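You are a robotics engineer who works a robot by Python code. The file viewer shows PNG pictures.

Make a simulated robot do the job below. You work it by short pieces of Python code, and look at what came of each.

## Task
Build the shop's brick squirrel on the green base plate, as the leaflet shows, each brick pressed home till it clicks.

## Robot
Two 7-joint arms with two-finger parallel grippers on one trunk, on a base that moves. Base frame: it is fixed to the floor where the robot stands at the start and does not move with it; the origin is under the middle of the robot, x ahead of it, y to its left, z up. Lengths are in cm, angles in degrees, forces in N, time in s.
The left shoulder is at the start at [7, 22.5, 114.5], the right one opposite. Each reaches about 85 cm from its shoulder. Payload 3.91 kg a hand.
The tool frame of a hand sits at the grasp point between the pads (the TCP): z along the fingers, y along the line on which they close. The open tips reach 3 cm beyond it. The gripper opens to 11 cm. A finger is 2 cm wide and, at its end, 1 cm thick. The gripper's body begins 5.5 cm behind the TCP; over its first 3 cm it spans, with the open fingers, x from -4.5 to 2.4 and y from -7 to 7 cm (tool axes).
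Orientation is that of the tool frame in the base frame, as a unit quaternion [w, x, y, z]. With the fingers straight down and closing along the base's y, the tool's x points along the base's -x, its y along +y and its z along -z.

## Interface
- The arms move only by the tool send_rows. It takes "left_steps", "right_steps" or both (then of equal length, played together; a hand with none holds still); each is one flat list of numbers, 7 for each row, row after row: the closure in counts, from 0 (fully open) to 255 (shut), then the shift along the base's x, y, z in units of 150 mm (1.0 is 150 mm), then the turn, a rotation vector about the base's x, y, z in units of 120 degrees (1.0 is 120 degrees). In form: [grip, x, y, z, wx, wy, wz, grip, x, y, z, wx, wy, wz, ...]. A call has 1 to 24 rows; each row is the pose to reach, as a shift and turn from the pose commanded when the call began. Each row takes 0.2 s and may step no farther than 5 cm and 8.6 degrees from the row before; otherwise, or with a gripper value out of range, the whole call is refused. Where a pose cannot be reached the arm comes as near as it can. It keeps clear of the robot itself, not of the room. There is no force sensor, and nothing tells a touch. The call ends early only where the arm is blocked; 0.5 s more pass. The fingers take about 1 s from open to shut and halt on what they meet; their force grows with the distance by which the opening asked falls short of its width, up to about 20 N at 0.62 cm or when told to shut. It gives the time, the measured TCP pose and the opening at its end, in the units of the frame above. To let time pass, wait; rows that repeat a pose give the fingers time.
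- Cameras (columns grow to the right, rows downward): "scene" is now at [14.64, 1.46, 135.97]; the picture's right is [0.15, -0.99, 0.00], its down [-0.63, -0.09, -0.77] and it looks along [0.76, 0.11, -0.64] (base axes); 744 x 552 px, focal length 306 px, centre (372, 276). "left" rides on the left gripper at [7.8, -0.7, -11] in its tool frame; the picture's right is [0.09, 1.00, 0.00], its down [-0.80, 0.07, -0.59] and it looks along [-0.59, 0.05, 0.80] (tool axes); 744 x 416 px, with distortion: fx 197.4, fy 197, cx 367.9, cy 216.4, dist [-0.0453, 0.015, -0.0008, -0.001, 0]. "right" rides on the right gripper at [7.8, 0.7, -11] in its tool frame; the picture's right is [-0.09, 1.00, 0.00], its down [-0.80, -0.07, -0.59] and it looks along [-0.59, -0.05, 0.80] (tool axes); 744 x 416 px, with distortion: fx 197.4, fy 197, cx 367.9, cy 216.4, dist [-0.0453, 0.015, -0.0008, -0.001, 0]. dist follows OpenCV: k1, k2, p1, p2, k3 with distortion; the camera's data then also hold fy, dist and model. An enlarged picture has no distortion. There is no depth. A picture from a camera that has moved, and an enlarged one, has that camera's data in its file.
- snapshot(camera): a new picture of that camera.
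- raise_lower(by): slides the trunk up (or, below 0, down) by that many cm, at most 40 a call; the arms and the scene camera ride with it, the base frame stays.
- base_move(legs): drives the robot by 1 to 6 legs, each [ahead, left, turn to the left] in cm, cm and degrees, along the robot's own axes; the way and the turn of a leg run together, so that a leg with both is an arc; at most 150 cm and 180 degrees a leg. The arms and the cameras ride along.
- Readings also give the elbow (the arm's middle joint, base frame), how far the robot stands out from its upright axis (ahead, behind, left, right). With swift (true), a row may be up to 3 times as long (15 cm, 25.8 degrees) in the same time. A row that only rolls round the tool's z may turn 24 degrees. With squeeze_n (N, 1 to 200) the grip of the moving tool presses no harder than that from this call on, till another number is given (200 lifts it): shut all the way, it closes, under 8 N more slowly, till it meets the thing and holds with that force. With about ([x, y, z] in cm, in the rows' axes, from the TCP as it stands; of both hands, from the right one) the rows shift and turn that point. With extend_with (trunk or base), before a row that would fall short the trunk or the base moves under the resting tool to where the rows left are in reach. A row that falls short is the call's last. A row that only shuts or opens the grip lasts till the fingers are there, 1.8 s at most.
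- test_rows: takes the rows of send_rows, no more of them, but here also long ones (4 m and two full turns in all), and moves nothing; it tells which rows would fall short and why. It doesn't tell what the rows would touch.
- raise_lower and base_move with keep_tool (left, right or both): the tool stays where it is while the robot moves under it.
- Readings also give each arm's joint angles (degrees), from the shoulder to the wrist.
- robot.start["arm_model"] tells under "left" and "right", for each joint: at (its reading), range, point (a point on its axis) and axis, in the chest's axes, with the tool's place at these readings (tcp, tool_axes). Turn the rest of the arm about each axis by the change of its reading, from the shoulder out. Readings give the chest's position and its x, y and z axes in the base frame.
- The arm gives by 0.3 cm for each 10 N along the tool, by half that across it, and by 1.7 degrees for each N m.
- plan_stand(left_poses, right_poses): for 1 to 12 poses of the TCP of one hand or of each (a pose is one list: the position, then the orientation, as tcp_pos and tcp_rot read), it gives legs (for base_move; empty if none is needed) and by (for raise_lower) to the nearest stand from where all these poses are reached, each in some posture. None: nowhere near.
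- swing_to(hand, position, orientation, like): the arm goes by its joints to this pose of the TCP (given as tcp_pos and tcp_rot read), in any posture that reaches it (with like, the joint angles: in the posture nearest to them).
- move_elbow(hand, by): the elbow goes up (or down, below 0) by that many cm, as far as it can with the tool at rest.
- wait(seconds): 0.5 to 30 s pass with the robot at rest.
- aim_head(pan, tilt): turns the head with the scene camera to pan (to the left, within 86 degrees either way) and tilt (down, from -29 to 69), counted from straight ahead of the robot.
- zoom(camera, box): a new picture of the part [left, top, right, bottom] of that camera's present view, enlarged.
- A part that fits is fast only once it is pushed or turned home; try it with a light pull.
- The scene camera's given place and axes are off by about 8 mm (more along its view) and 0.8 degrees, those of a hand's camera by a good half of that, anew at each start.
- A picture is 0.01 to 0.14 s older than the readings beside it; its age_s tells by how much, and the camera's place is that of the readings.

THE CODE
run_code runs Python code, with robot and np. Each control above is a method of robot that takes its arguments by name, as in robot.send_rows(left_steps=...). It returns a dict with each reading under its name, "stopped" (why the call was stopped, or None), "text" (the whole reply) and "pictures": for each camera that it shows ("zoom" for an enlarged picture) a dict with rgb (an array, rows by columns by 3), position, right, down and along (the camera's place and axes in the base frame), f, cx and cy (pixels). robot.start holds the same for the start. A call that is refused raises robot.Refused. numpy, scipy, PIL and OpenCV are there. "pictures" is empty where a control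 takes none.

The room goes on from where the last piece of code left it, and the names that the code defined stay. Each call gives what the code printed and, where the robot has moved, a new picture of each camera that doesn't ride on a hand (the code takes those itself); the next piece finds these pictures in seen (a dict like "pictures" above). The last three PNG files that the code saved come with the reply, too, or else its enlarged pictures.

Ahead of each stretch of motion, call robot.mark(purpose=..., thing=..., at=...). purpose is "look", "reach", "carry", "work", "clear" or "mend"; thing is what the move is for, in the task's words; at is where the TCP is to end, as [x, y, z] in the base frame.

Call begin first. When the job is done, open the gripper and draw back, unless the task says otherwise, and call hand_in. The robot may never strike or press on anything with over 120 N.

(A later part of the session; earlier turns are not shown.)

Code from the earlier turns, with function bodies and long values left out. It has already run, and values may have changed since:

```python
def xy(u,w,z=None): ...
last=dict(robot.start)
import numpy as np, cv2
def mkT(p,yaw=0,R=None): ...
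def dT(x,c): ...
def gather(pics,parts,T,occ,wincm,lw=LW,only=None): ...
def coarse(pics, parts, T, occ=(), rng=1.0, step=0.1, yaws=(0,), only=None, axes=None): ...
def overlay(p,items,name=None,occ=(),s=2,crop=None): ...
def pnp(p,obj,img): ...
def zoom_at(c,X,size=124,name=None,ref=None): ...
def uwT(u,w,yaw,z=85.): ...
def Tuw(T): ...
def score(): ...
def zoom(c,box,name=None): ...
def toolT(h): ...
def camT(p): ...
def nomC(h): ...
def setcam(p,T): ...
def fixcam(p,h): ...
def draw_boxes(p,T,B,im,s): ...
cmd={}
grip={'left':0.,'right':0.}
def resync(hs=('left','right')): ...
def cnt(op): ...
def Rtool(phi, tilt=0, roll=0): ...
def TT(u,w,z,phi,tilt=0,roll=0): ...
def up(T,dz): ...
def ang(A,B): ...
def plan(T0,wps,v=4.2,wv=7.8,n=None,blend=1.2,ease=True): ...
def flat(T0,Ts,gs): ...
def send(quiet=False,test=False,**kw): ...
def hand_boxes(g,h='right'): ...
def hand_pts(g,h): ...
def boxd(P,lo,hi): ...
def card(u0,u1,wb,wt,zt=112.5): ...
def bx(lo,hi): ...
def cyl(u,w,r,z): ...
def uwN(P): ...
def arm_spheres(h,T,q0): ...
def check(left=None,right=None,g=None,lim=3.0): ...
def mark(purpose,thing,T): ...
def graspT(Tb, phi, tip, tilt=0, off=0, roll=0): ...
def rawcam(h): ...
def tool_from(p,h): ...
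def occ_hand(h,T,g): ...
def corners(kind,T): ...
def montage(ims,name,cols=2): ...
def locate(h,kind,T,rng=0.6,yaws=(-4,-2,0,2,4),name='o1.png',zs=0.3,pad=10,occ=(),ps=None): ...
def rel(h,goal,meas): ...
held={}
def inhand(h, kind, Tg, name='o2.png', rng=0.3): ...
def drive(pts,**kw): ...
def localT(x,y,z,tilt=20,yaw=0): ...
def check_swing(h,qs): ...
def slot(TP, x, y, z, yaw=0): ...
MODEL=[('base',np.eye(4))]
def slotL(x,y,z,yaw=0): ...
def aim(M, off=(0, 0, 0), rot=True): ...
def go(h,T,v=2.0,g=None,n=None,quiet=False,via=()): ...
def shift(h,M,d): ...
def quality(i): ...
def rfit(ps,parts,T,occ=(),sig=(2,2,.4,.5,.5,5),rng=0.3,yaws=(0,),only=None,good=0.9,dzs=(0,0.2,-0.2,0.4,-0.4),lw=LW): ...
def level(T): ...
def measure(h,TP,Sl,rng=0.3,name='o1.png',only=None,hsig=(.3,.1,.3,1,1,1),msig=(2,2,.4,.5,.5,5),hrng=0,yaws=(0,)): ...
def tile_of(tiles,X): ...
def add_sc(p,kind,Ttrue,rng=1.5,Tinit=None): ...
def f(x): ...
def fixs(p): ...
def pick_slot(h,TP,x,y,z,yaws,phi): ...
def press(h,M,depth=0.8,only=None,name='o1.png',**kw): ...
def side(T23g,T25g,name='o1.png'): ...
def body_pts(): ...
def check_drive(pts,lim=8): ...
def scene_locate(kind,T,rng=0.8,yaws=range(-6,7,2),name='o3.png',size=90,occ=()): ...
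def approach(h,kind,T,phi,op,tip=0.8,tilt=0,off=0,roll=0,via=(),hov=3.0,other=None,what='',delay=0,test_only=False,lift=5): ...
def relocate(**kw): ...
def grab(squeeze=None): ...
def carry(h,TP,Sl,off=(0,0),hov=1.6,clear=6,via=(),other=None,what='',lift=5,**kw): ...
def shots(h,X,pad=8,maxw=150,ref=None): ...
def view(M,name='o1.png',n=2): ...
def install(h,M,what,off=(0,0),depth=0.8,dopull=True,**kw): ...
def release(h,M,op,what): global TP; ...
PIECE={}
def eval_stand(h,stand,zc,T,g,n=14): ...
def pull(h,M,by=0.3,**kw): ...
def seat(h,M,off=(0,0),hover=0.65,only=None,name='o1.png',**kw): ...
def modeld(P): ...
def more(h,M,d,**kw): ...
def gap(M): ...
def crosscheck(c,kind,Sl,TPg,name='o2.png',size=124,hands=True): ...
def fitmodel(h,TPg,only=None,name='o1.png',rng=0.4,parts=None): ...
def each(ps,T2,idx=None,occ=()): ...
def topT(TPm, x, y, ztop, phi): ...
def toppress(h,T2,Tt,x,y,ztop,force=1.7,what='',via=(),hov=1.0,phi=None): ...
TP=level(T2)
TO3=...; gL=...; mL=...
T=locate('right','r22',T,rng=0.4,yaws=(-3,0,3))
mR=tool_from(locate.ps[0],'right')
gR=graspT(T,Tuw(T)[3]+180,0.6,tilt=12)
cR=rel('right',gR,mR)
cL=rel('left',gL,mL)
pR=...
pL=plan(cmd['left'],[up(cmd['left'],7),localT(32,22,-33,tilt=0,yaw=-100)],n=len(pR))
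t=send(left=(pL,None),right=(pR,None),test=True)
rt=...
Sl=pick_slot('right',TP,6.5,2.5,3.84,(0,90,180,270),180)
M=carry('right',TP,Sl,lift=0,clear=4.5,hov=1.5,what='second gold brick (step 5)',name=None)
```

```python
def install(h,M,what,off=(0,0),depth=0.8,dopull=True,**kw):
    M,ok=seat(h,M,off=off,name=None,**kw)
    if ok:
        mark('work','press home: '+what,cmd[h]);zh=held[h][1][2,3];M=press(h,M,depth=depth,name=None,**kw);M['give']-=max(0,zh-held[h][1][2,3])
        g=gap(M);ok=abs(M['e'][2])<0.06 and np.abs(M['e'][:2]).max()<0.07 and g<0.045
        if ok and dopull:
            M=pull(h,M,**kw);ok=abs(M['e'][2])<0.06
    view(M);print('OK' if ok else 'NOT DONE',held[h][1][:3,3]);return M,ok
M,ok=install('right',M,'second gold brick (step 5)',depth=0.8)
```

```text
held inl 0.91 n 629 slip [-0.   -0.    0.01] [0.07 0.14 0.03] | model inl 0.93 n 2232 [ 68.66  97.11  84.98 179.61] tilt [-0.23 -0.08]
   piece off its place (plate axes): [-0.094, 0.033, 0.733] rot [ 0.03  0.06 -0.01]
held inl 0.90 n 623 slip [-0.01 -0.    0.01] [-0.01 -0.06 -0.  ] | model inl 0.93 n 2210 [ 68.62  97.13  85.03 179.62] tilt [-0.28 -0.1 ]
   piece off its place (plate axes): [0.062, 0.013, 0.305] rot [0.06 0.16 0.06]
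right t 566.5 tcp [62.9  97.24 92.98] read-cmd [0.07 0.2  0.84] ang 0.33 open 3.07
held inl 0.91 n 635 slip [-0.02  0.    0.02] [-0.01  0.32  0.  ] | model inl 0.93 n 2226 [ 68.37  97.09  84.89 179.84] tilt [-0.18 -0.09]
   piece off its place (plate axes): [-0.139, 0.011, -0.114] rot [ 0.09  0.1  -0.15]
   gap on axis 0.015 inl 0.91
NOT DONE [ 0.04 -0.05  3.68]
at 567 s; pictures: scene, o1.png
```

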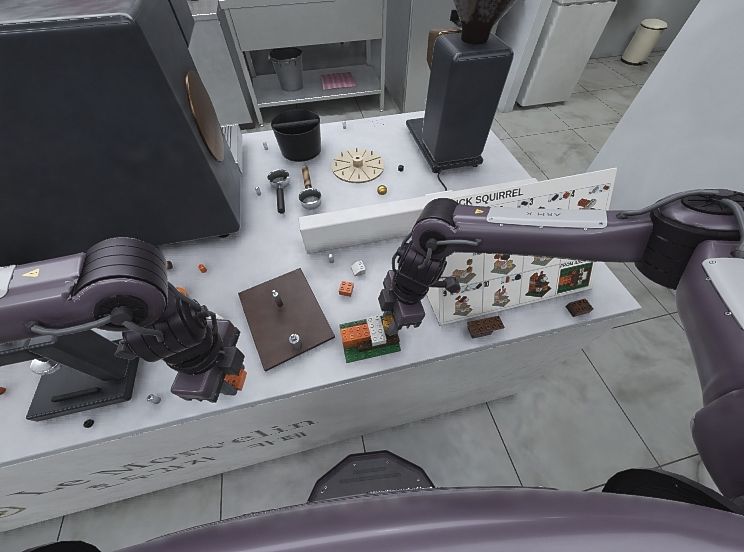

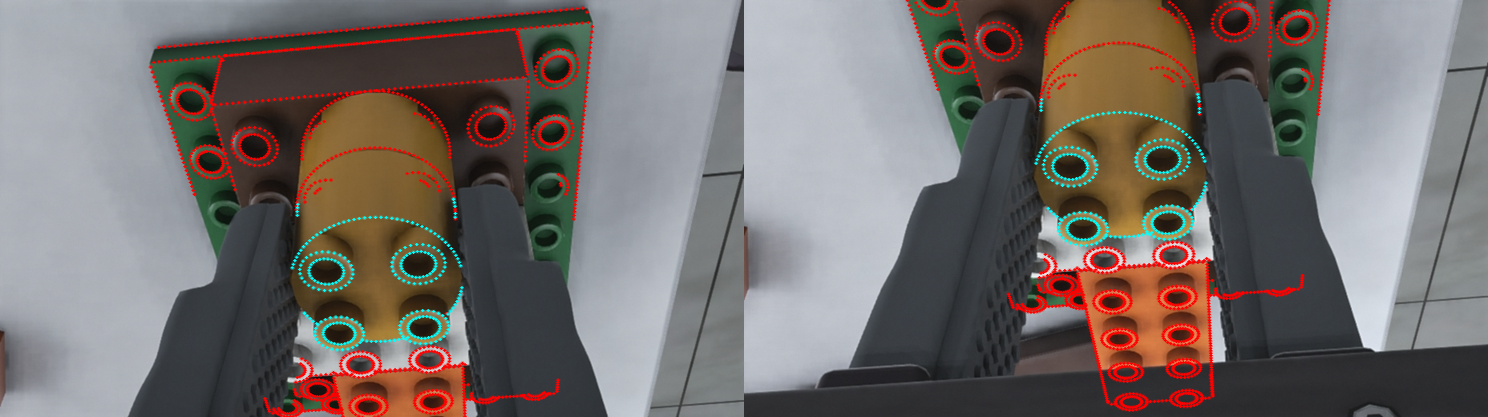

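```python
import inspect
print({k:(v if np.isscalar(v) else type(v)) for k,v in M.items()})
print('e',M['e'],'give',M['give'])
print(Tuw(cmd['right']),Tuw(cmd['left']),Tuw(TP),Tuw(M['TP']))
print(held)
print(last['left_joint_angles'] if 'left_joint_angles' in last else list(last.keys()))
for k,T in MODEL: print(k,np.round(T[:3,3],2))
print({k:Tuw(v) for k,v in PIECE.items()})
view(M)
```

```text
{'TP': <class 'numpy.ndarray'>, 'Tb': <class 'numpy.ndarray'>, 'Tt': <class 'numpy.ndarray'>, 'e': <class 'numpy.ndarray'>, 'er': <class 'numpy.ndarray'>, 'ps': <class 'list'>, 'Sl': <class 'numpy.ndarray'>, 'h': 'right', 'cmd': <class 'numpy.ndarray'>, 'ib': <class 'dict'>, 'ip': <class 'dict'>, 'give': np.float64(0.6861080329230191)}
e [-0.14  0.01 -0.11] give 0.6861080329230191
[ 62.83  97.04  92.14 179.91] [ 94.06 104.79 100.55 -17.25] [ 68.31  97.25  85.   179.88] [ 68.37  97.09  84.89 179.84]
{'right': ('r22', array([[-0.98, -0.  , -0.21,  0.04],
       [-0.  ,  1.  ,  0.  , -0.05],
       [ 0.21,  0.  , -0.98,  3.68],
       [ 0.  ,  0.  ,  0.  ,  1.  ]])), 'left': ('b22', array([[ 1.  , -0.  ,  0.01, -0.05],
       [-0.  , -1.  , -0.  , -0.  ],
       [ 0.01,  0.  , -1.  ,  3.52],
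       [ 0.  ,  0.  ,  0.  ,  1.  ]]))}
['stopped', 'text', 't', 'left_tcp_pos', 'left_tcp_rot', 'left_opening', 'left_joint angles', 'left_elbow', 'right_tcp_pos', 'right_tcp_rot', 'right_opening', 'right_joint angles', 'right_elbow', 'trunk travel left (down, up)', 'robot x, y, heading', 'stands out', 'chest position', 'chest axes', 'head pan, tilt', 'pictures', 'arm_model', 'cut short', "right joints allow a turn about the tool's z of", "left joints allow a turn about the tool's z of", 'right hand out of reach, approached as far as the arm can', 'left hand out of reach, approached as far as the arm can']
base [0. 0. 0.]
b24 [0.   1.6  0.64]
b24 [ 0.   -1.6   0.64]
b22 [-4.8   0.    0.64]
b24 [4.8  0.   0.64]
b24 [1.6  0.   2.56]
b24 [-3.2   0.    2.56]
r22 [4.8  0.   2.56]
{'C': array([141.18,  74.99,  84.96, 123.21]), 'D': array([151.56,  98.37,  85.06, 110.35]), 'O3': array([144.61,  96.53,  84.93, -23.55]), 'G2': array([130.6,  75.6,  85. ,  27. ]), 'W22': array([104.06,  84.65,  84.96,  47.91]), 'O1': array([ 71.41,  82.5 ,  84.89, -24.54]), 'G1': array([53.16, 74.26, 85.2 ,  2.71]), 'W24': array([46.27, 73.67, 85.05,  7.36]), 'O24': array([24.76, 55.66, 85.14, 47.61]), 'OS': array([ 99.95, 100.96,  85.14, -99.99])}
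at 567 s; pictures: o1.png
```

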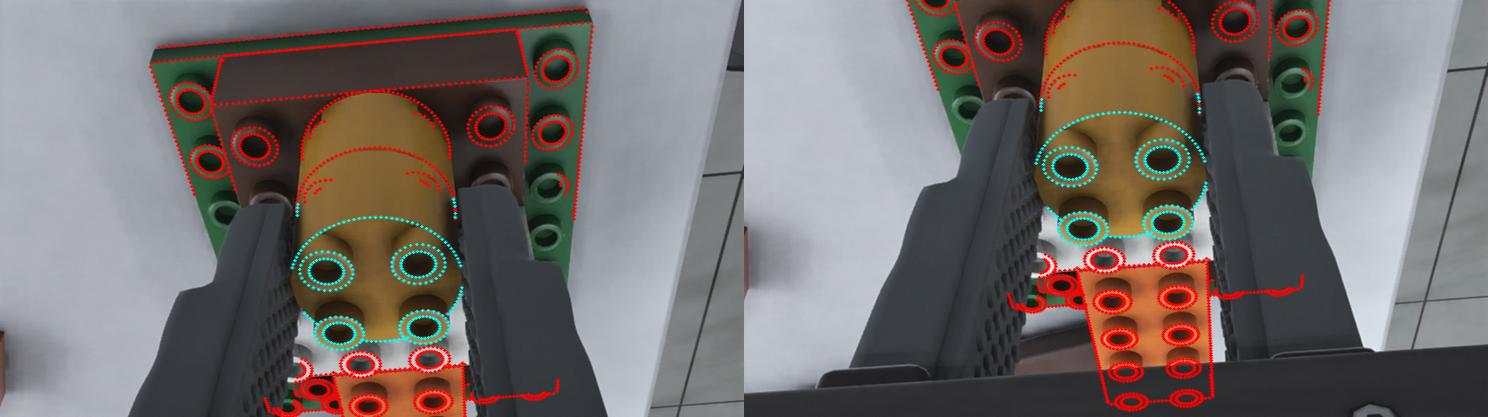

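```python
M=pull('right',M)
g=gap(M)
from PIL import Image
p=robot.snapshot(camera='scene')['pictures']['scene']
Image.fromarray(p['rgb']).resize((1488,1104),Image.BICUBIC).save('o2.png')
view(M)
```

```text
held inl 0.91 n 580 slip [ 0. -0. -0.] [ 0.03 -0.02 -0.01] | model inl 0.92 n 2120 [ 68.29  96.97  85.05 179.74] tilt [ 0.07 -0.4 ]
   piece off its place (plate axes): [-0.134, 0.013, -0.107] rot [ 0.07  0.1  -0.18]
   model lifted by 0.16
   gap on axis 0.017 inl 0.93
at 568 s; pictures: scene, o2.png, o1.png
```

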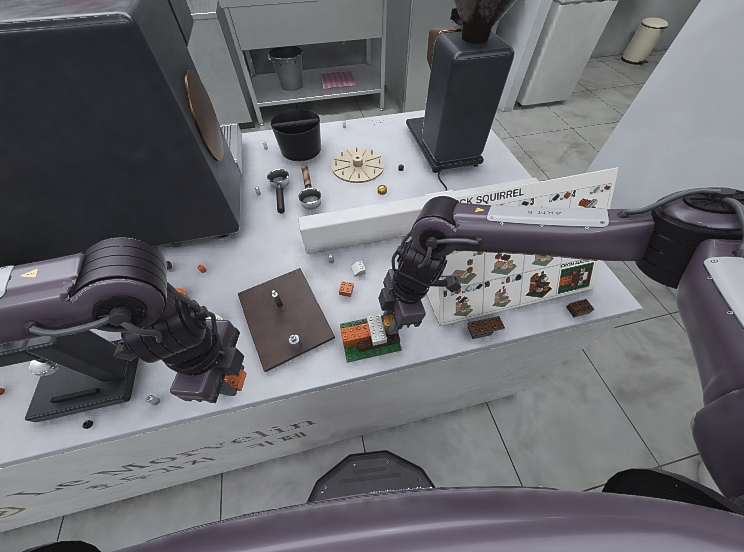

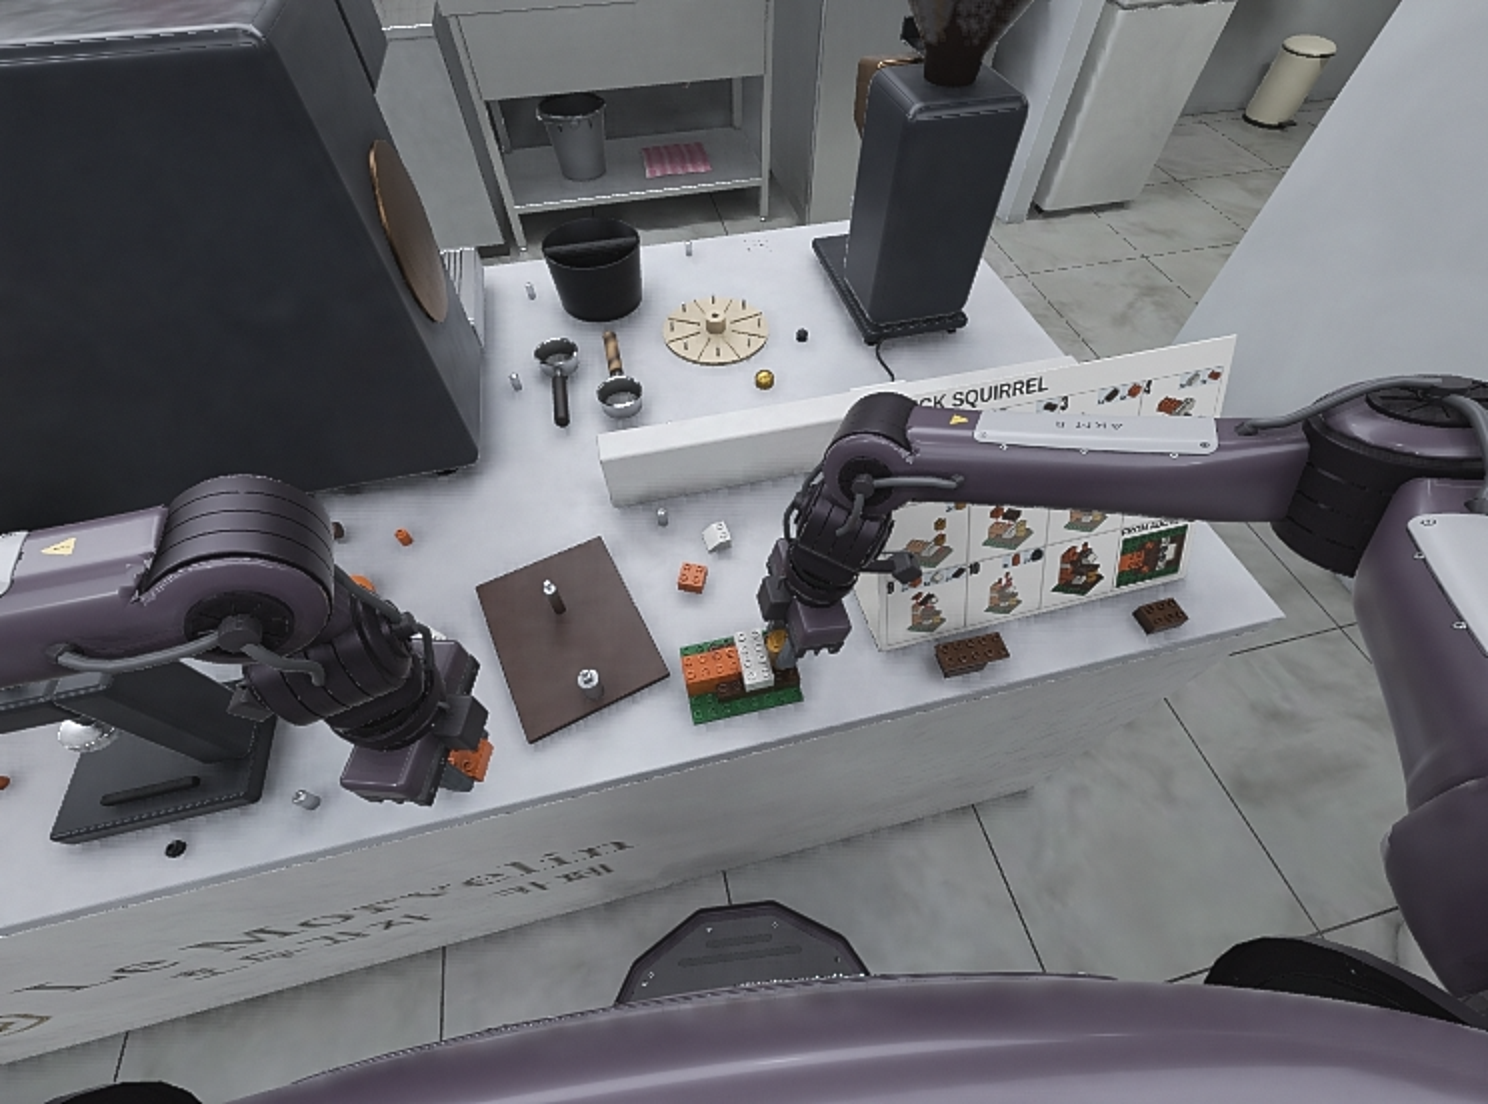

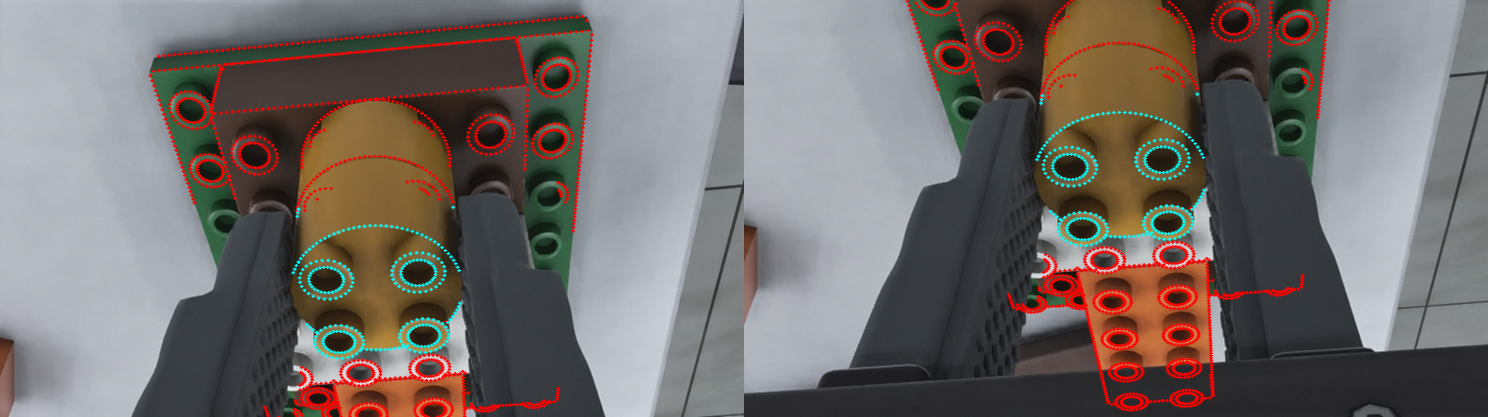

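```python
T23=scene_locate('b23',uwT(14.7,101.5,0,85),rng=1.0,yaws=range(-10,11,2),size=70)
print(last['left_joint angles'],last['right_joint angles'])
q=zoom_at('scene',xy(30,92,95),size=260,name='o2.png')
```

```text
scene b23 [ 15.96 101.67  85.22   2.33] 0.98
[95.7, 61.5, -112.6, 132.7, -75.0, -10.1, 59.3] [77.6, 34.3, -101.5, 96.9, -63.0, -5.3, 53.1]
at 568 s; pictures: o3.png, o2.png
```

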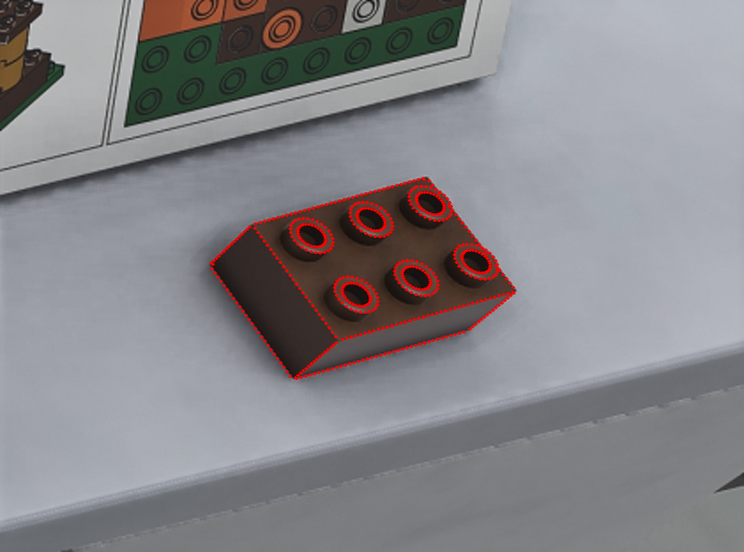

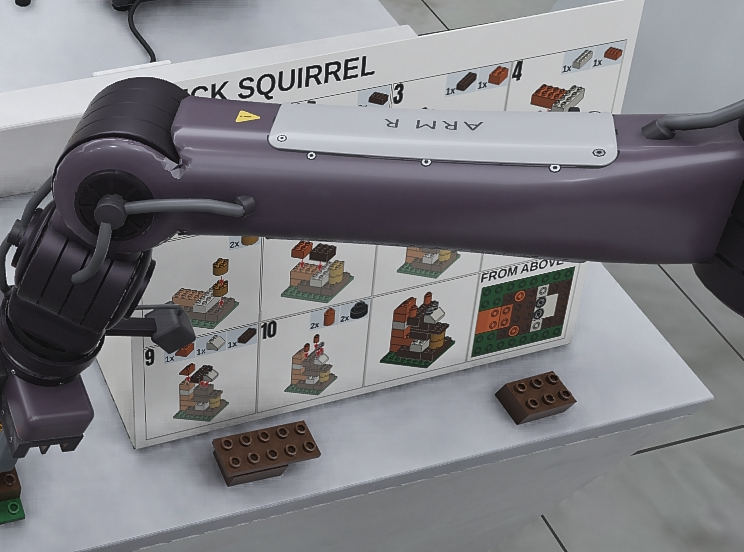

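```python
release('right',M,4.6,'second gold round brick')
print(Tuw(TP),len(MODEL))
SlO=pick_slot('left',TP,0.5,2.5,3.84,(0,90,180,270),0)
TgO=TP@SlO@np.linalg.inv(held['left'][1]);print(Tuw(TgO))
pl=[cmd['left']]*5+plan(cmd['left'],[up(TgO,6),up(TgO,1.6)])
c=Tuw(cmd['right'])
viaR=[up(cmd['right'],5),TT(52,103,99.5,180,6),TT(25,103,98.5,181,0)]
approach('right','b23',T23,182.3,4.6,tip=0.9,via=viaR,other={'left':(pl,None)},test_only=True,lift=4)
```

```text
[ 68.29  96.97  85.   179.74] 9
[73.11 96.94 93.   -0.42]
rows 17 near: {'right hand model': (0.7, 0), 'left hand model': (1.7, 16), 'right hand leaflet': (0.9, 16)} {'left': [85.0, 14.0, -108.0, 91.0, -71.0, -5.0, 83.0], 'right': [76.0, 64.0, -110.0, 59.0, -59.0, 11.0, -10.0]}
every row is in reach
at 568 s; pictures: scene
```

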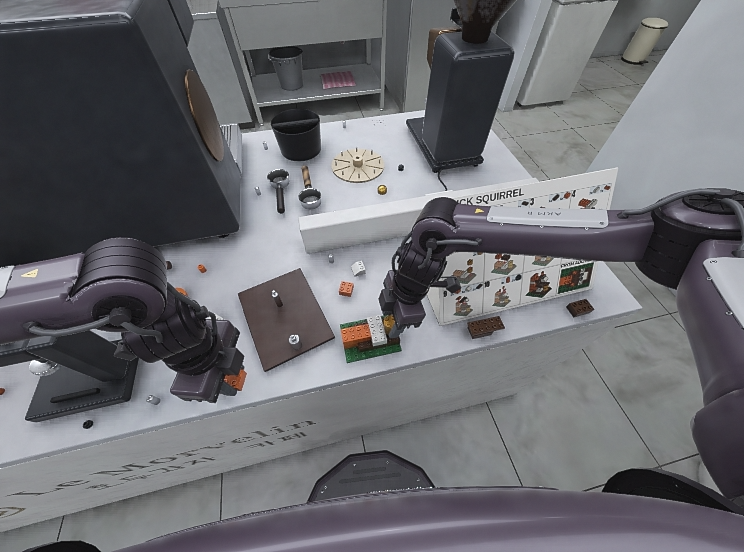

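```python
approach('right','b23',T23,182.3,4.6,tip=0.9,via=viaR,other={'left':(pl,None)},what='brown 2x3 brick (step 6), while the orange 2x2 comes to the tail',lift=4)
T23=relocate(name='o2.png')
ML=measure('left',TP,SlO,rng=0.6,yaws=(-1,0,1))
view(ML)
```

```text
rows 17 near: {'right hand model': (0.7, 0), 'left hand model': (1.7, 16), 'right hand leaflet': (0.9, 16)} {'left': [85.0, 14.0, -108.0, 91.0, -71.0, -5.0, 83.0], 'right': [76.0, 64.0, -110.0, 59.0, -59.0, 11.0, -10.0]}
every row is in reach
left t 572.7 tcp [73.39 96.89 94.9 ] read-cmd [ 0.28 -0.05  0.3 ] ang 0.35 open 3.07
right t 572.7 tcp [ 15.92 101.77  92.25] read-cmd [-0.03  0.09  0.13] ang 0.15 open 4.55
fit n=514 med=0.28px inl=0.92 sd [0.01 0.01 0.02 0.18 0.18 0.09] moved [ 0.11 -0.11 -0.2   0.02 -0.31  0.25]
b23 at [ 16.12 101.4   85.01   2.58]
held inl 0.92 n 649 slip [-0.   -0.01  0.02] [0.23 0.1  0.06] | model inl 0.96 n 2060 [ 67.98  97.08  85.03 179.99] tilt [-0.1   0.01]
   piece off its place (plate axes): [-0.622, 0.08, 1.783] rot [-0.24  0.03 -0.46]
at 573 s; pictures: scene, o2.png, o1.png
```

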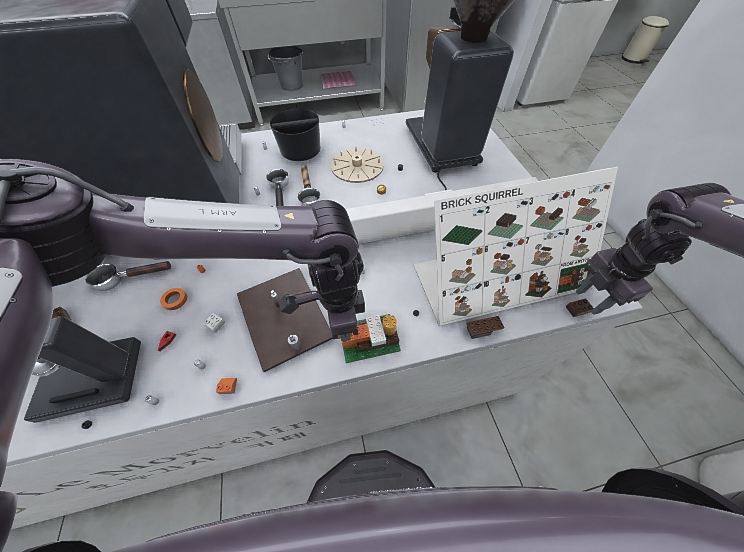

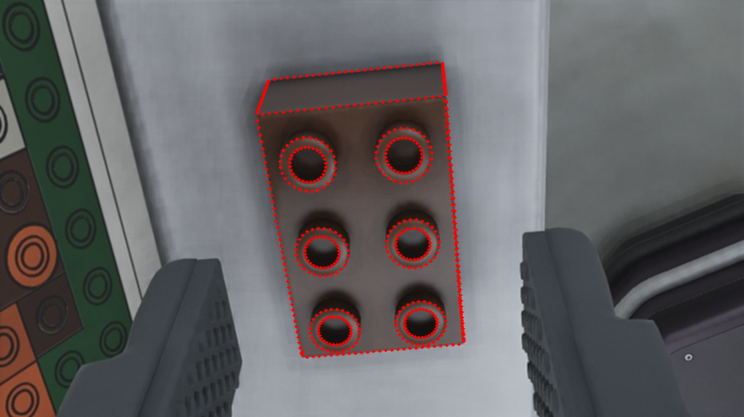

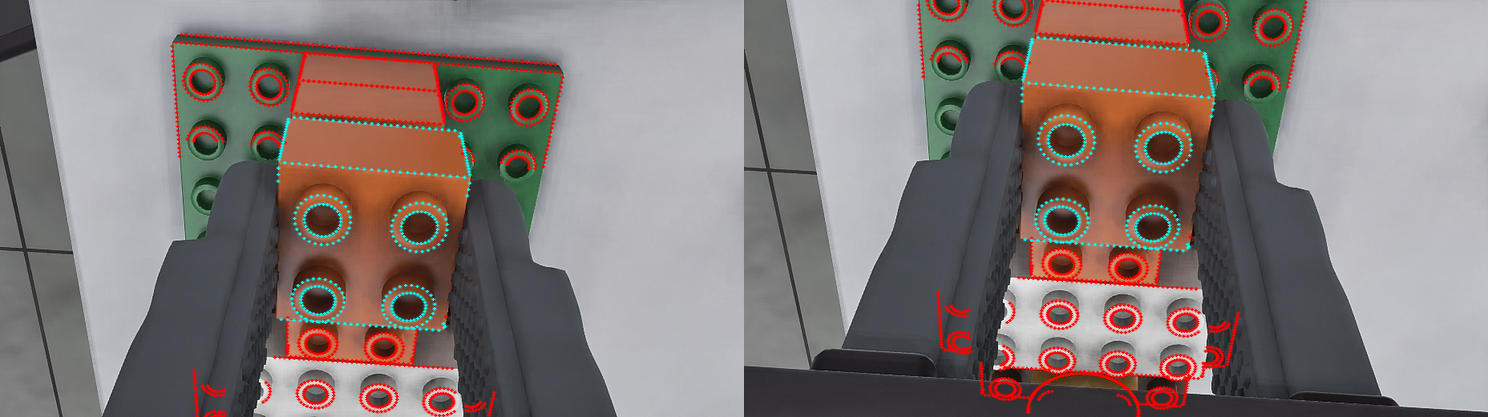

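```python
def zz(box,name):
    r=robot.zoom(camera='scene',box=box)['pictures']['zoom'];Image.fromarray(r['rgb']).save(name);return r
a=zz([438,236,526,301],'a.png');b=zz([518,226,606,291],'b.png');c=zz([438,266,526,331],'c.png');d=zz([515,252,603,317],'d.png')
montage([x['rgb'] for x in (a,b,c,d)],'o1.png')
```

```text
at 573 s; pictures: c.png, d.png, o1.png
```

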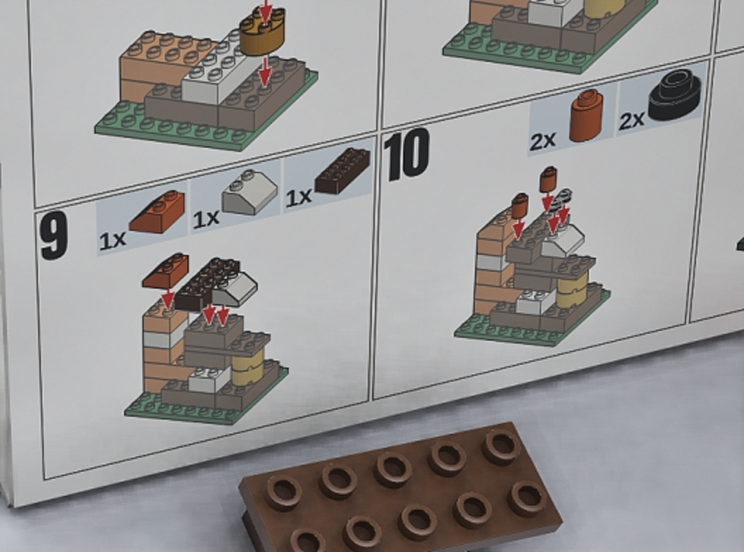

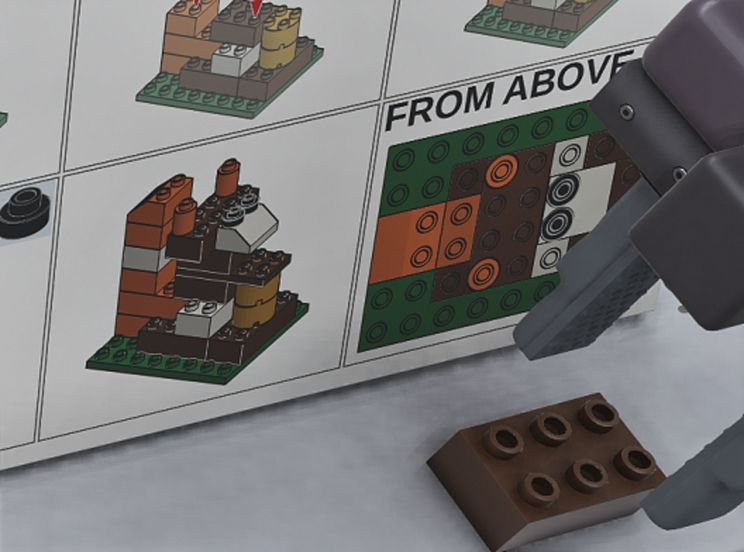

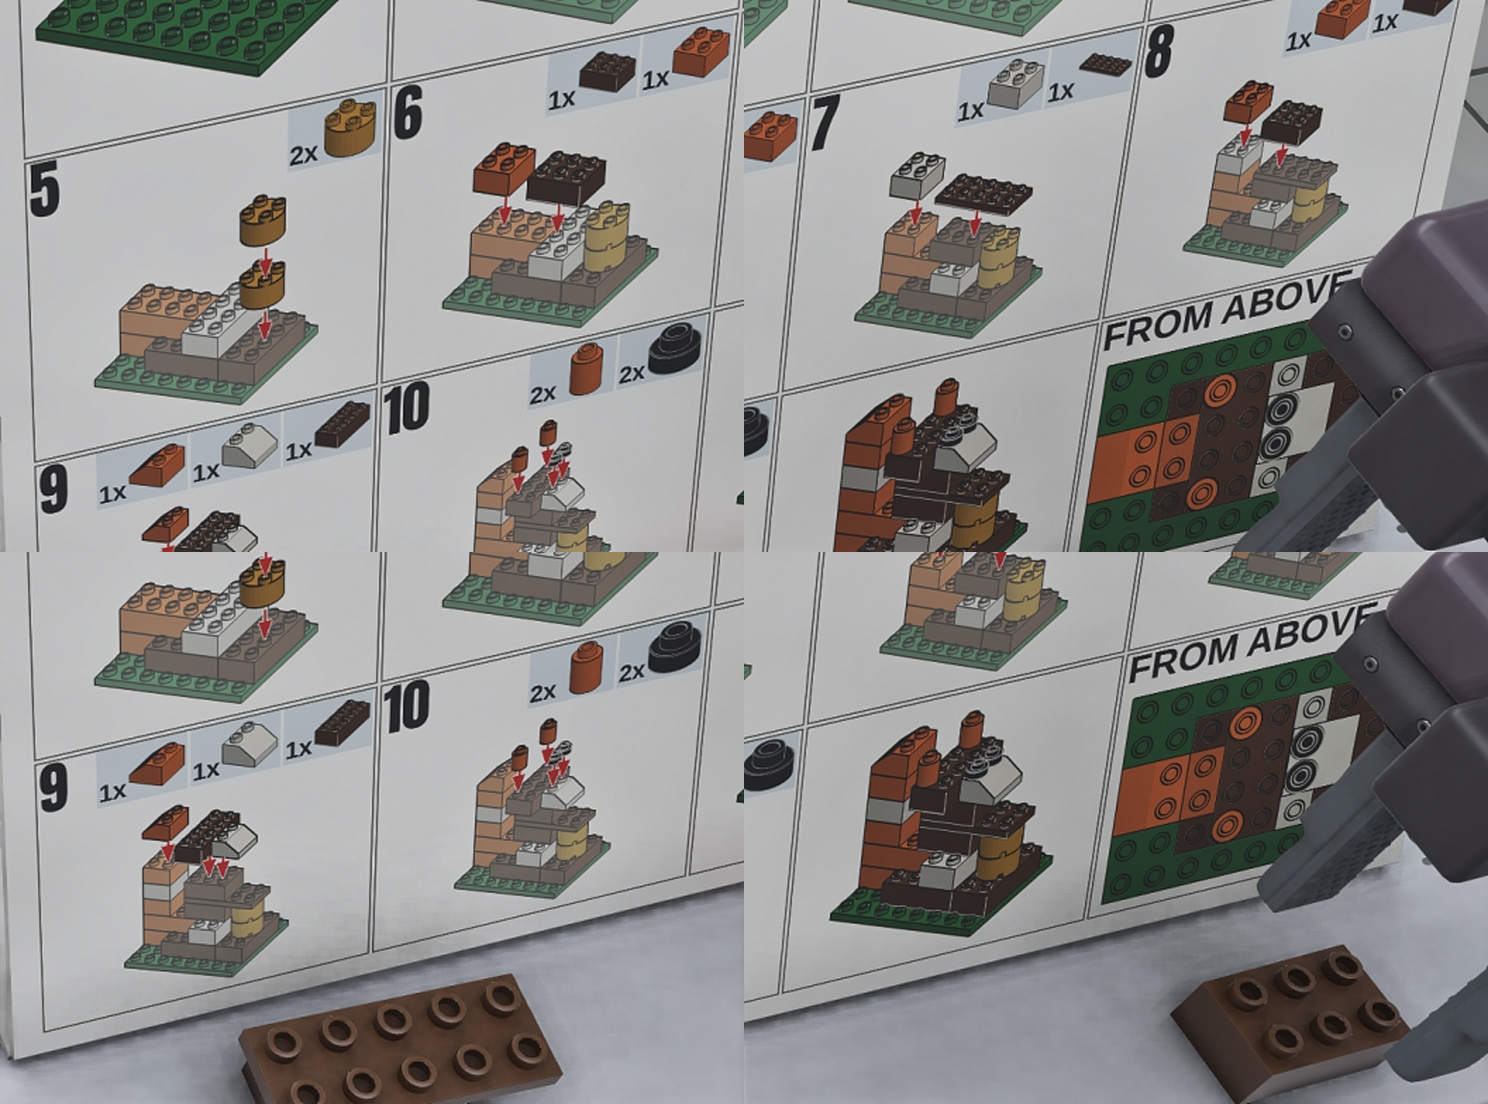

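```python
grab()
mark('carry','orange 2x2 brick onto the tail (step 6)',TgO)
ML,ok=install('left',ML,'orange 2x2 brick (step 6)',depth=0.75)
```

```text
right t 574.8 tcp [ 16.29 101.4   88.79] read-cmd [ 0.26 -0.08 -0.1 ] ang 0.06 open 3.05
fit n=435 med=0.27px inl=0.94 sd [0.01 0.01 0.02 0.23 0.23 0.11] moved [-0.02  0.03  0.04 -0.06 -0.16  0.03]
in hand [ 0.08 -0.03  3.86] change [ 0.08 -0.03 -0.04] [-0.07 -0.16 -0.03]
held inl 0.91 n 650 slip [ 0. -0.  0.] [ 0.04 -0.01  0.04] | model inl 0.97 n 1574 [  67.98   97.28   85.13 -179.94] tilt [-0.11  0.02]
   piece off its place (plate axes): [0.176, -0.026, 0.424] rot [ 0.03 -0.05 -0.07]
held inl 0.91 n 647 slip [ 0. -0. -0.] [ 0.06 -0.03  0.01] | model inl 0.97 n 1516 [  67.92   97.16   85.09 -180.  ] tilt [-0.21 -0.04]
   piece off its place (plate axes): [0.019, 0.151, 0.432] rot [-0.07 -0.13 -0.06]
held inl 0.90 n 632 slip [ 0.  0. -0.] [-0.08 -0.   -0.04] | model inl 0.97 n 1519 [  67.92   97.3    85.02 -179.88] tilt [-0.12 -0.02]
   piece off its place (plate axes): [0.001, -0.009, 0.355] rot [ 0.12 -0.06 -0.16]
left t 578.1 tcp [72.71 97.19 93.  ] read-cmd [0.02 0.03 0.9 ] ang 0.32 open 3.08
held inl 0.92 n 647 slip [ 0.03 -0.01 -0.04] [0.3  0.29 0.05] | model inl 0.94 n 1464 [  68.     97.17   85.19 -179.79] tilt [ 0.2  -0.27]
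   piece off its place (plate axes): [-0.002, -0.009, 0.027] rot [-0.14  0.55 -0.24]
   gap on axis 0.061 inl 0.92
NOT DONE [-0.01 -0.02  3.49]
at 578 s; pictures: scene, o2.png, o1.png
```

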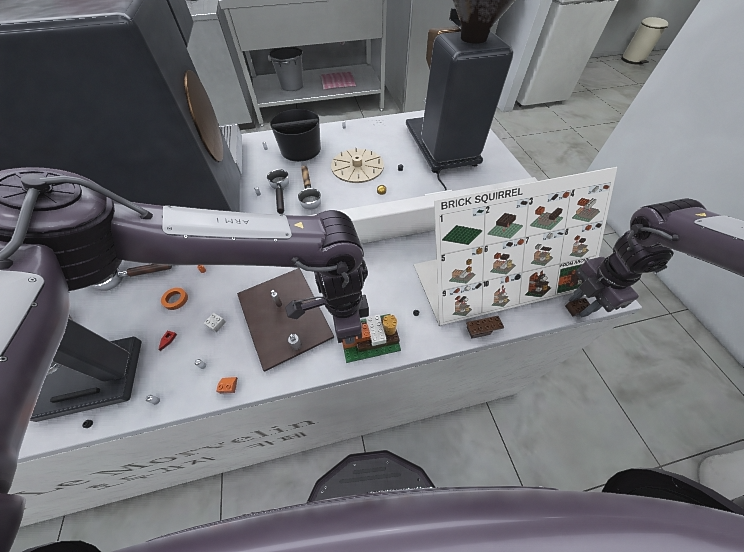

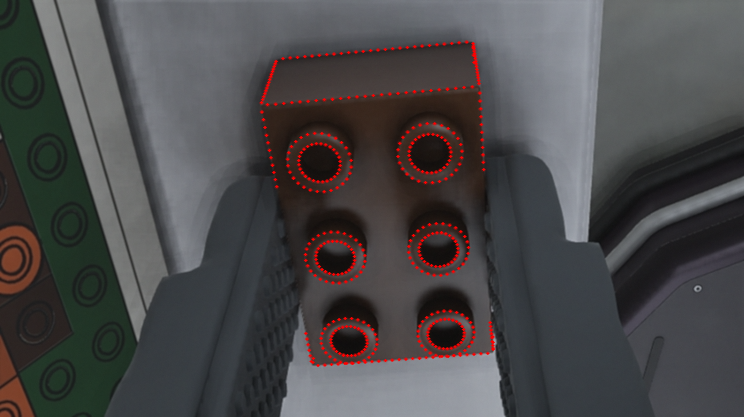

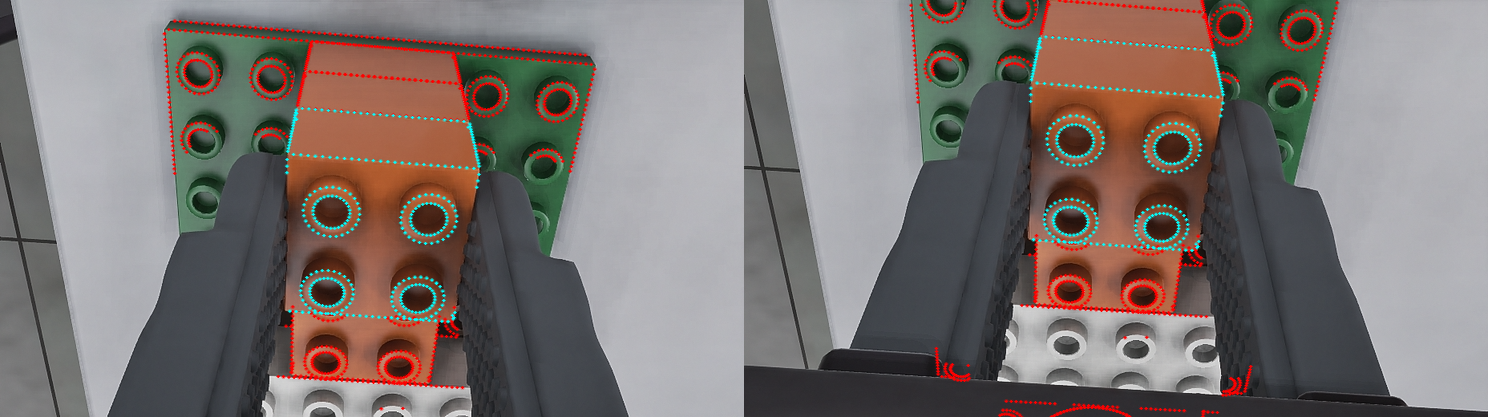

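```python
print(ML['give'])
ML=more('left',ML,0.15);gap(ML);print(ML['give'])
crosscheck('scene','b22',SlO,ML['TP'],size=60)
```

```text
0.7379492920319706
left t 578.6 tcp [72.7  97.19 92.99] read-cmd [0.01 0.03 1.04] ang 0.25 open 3.08
held inl 0.91 n 647 slip [-0.   -0.   -0.01] [ 0.02 -0.23  0.02] | model inl 0.94 n 1470 [  67.96   97.2    85.07 -179.82] tilt [ 0.19 -0.37]
   piece off its place (plate axes): [-0.002, -0.011, 0.03] rot [-0.16  0.42 -0.26]
   gap on axis 0.054 inl 0.91
0.8768125279307754
scene view dir [ 0.01  0.42 -0.91] model inl 0.95 | on axis: z -0.044 (inl 1.00 n 6) | at z=0: xy [-0.02 -0.02] (inl 1.00)
at 579 s; pictures: scene, o2.png
```

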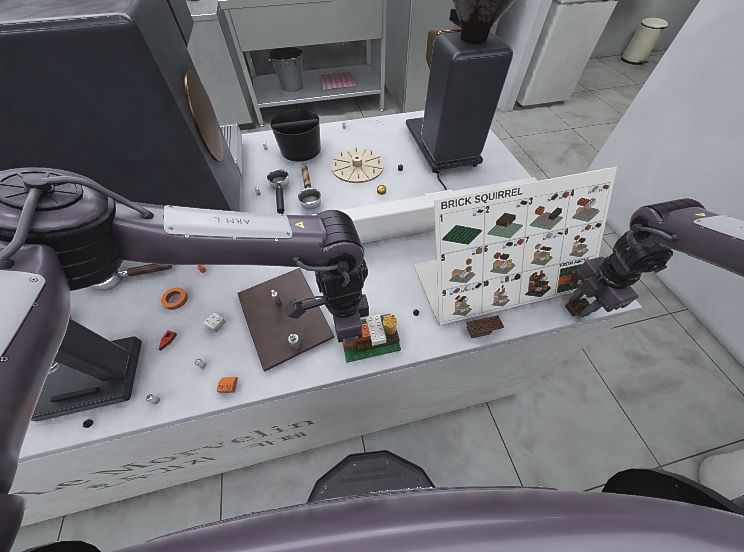

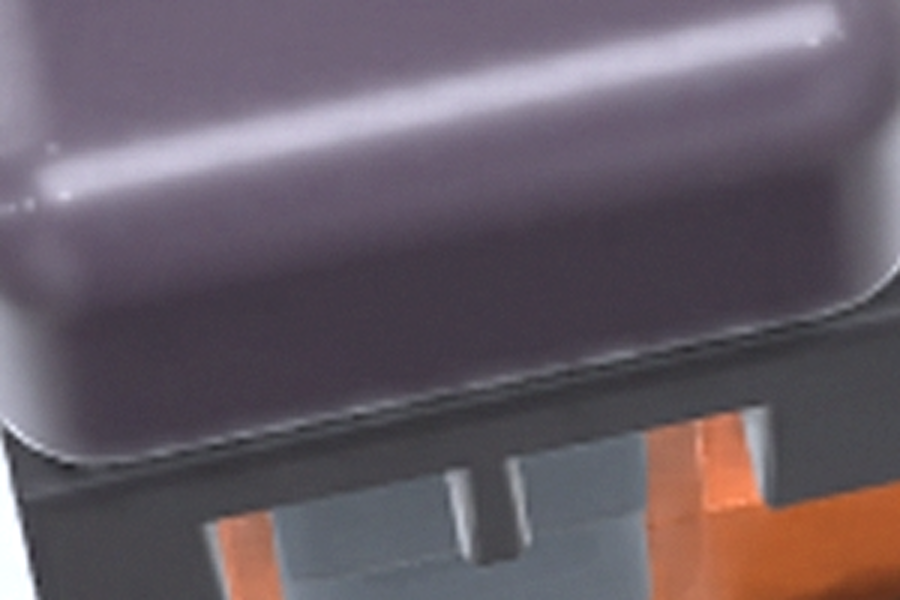

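```python
ML=pull('left',ML);gap(ML);view(ML)
TW=scene_locate('b22',PIECE['W22'],size=60)
```

```text
held inl 0.92 n 648 slip [0. 0. 0.] [-0.05  0.08 -0.02] | model inl 0.93 n 1476 [  67.96   97.24   85.07 -179.82] tilt [ 0.2  -0.32]
   piece off its place (plate axes): [-0.005, -0.012, 0.028] rot [-0.17  0.53 -0.23]
   model lifted by 0.00
   gap on axis 0.055 inl 0.90
scene b22 [103.55  85.16  84.95  47.82] 0.95
at 580 s; pictures: scene, o1.png, o3.png
```

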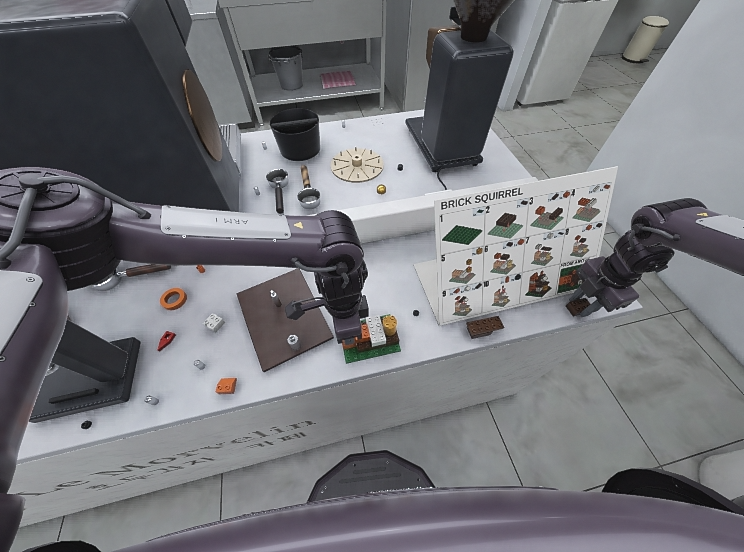

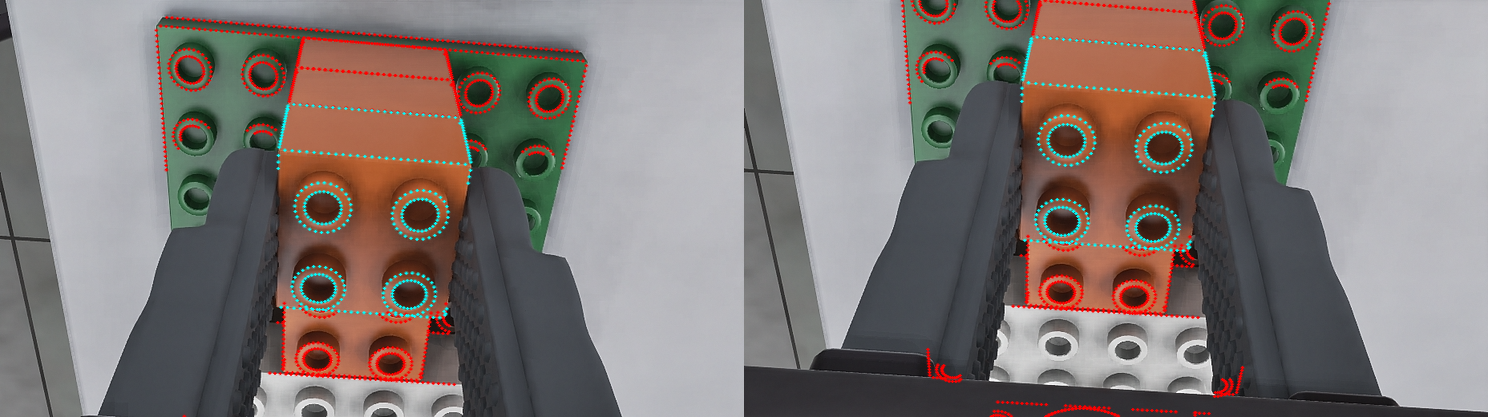

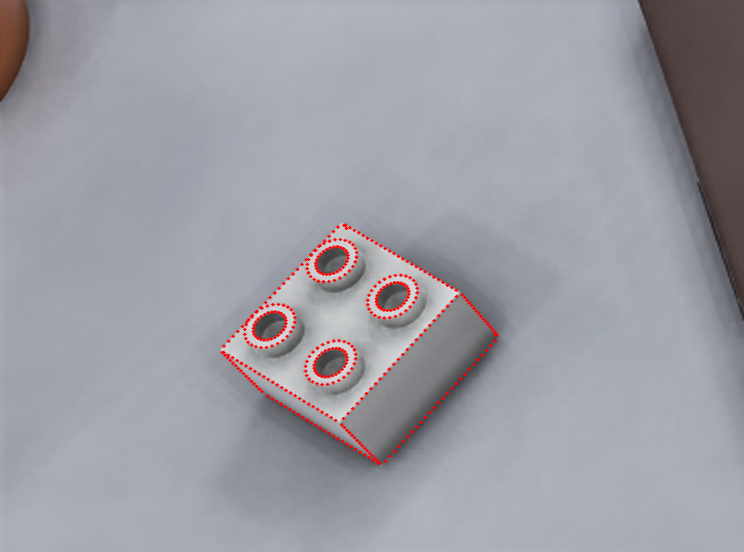

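```python
release('left',ML,4.6,'orange 2x2 brick (step 6)')
TPl=TP.copy()
TPr=mkT([0,0,0])@TP;TPr=uwT(68.29,97.0,180.1,85)
Sl23=pick_slot('right',TPr,4,2.5,3.84,(0,180),180)
Tg=TPr@mkT([-0.7,0,0])@Sl23@np.linalg.inv(held['right'][1]);print(Tuw(Tg))
pr=plan(cmd['right'],[up(cmd['right'],4),TT(24,103,98,181),TT(50,103,99.5,180),up(Tg,6),up(Tg,2.4)])
viaL=[up(cmd['left'],5),TT(85,93,101,-15)]
approach('left','b22',TW,-42.2,5.4,tip=0.55,via=viaL,other={'right':(pr,None)},test_only=True,lift=4)
```

```text
[  68.28   97.04   93.34 -179.96]
rows 17 near: {'left hand model': (1.2, 0), 'right hand leaflet': (2.5, 0), 'right hand model': (2.1, 16)} {'left': [91.0, 43.0, -132.0, 77.0, -49.0, 9.0, 2.0], 'right': [82.0, 16.0, -101.0, 91.0, -77.0, -9.0, 67.0]}
every row is in reach
at 580 s; pictures: scene
```

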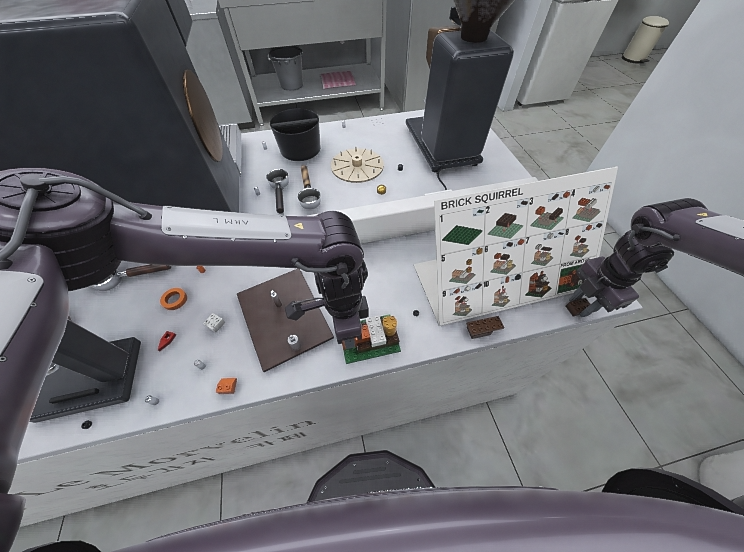

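```python
approach('left','b22',TW,-42.2,5.4,tip=0.55,via=viaL,other={'right':(pr,None)},what='white 2x2 brick, while the brown 2x3 is carried to the model',lift=4)
TW=relocate(name='o2.png')
MR=measure('right',TPr,Sl23,rng=0.6,yaws=(-1,0,1));view(MR)
```

```text
rows 17 near: {'left hand model': (1.2, 0), 'right hand leaflet': (2.5, 0), 'right hand model': (2.1, 16)} {'left': [91.0, 43.0, -132.0, 77.0, -49.0, 9.0, 2.0], 'right': [82.0, 16.0, -101.0, 91.0, -77.0, -9.0, 67.0]}
every row is in reach
left t 585.0 tcp [103.44  85.18  91.85] read-cmd [-0.11  0.02  0.35] ang 0.29 open 5.36
right t 585.0 tcp [68.46 97.17 95.58] read-cmd [ 0.18  0.12 -0.16] ang 0.37 open 3.05
fit n=369 med=0.35px inl=0.90 sd [0.01 0.02 0.03 0.2  0.23 0.16] moved [ 0.03 -0.08  0.15  0.02 -0.04  0.36]
b22 at [103.4   85.47  85.09  48.17]
held inl 0.97 n 603 slip [-0.02  0.    0.02] [-0.13 -0.12  0.06] | model inl 0.94 n 2646 [  68.34   97.24   84.9  -179.92] tilt [-0.18 -0.25]
   piece off its place (plate axes): [-0.967, 0.188, 2.328] rot [-0.04  0.07  0.15]
at 585 s; pictures: scene, o2.png, o1.png
```

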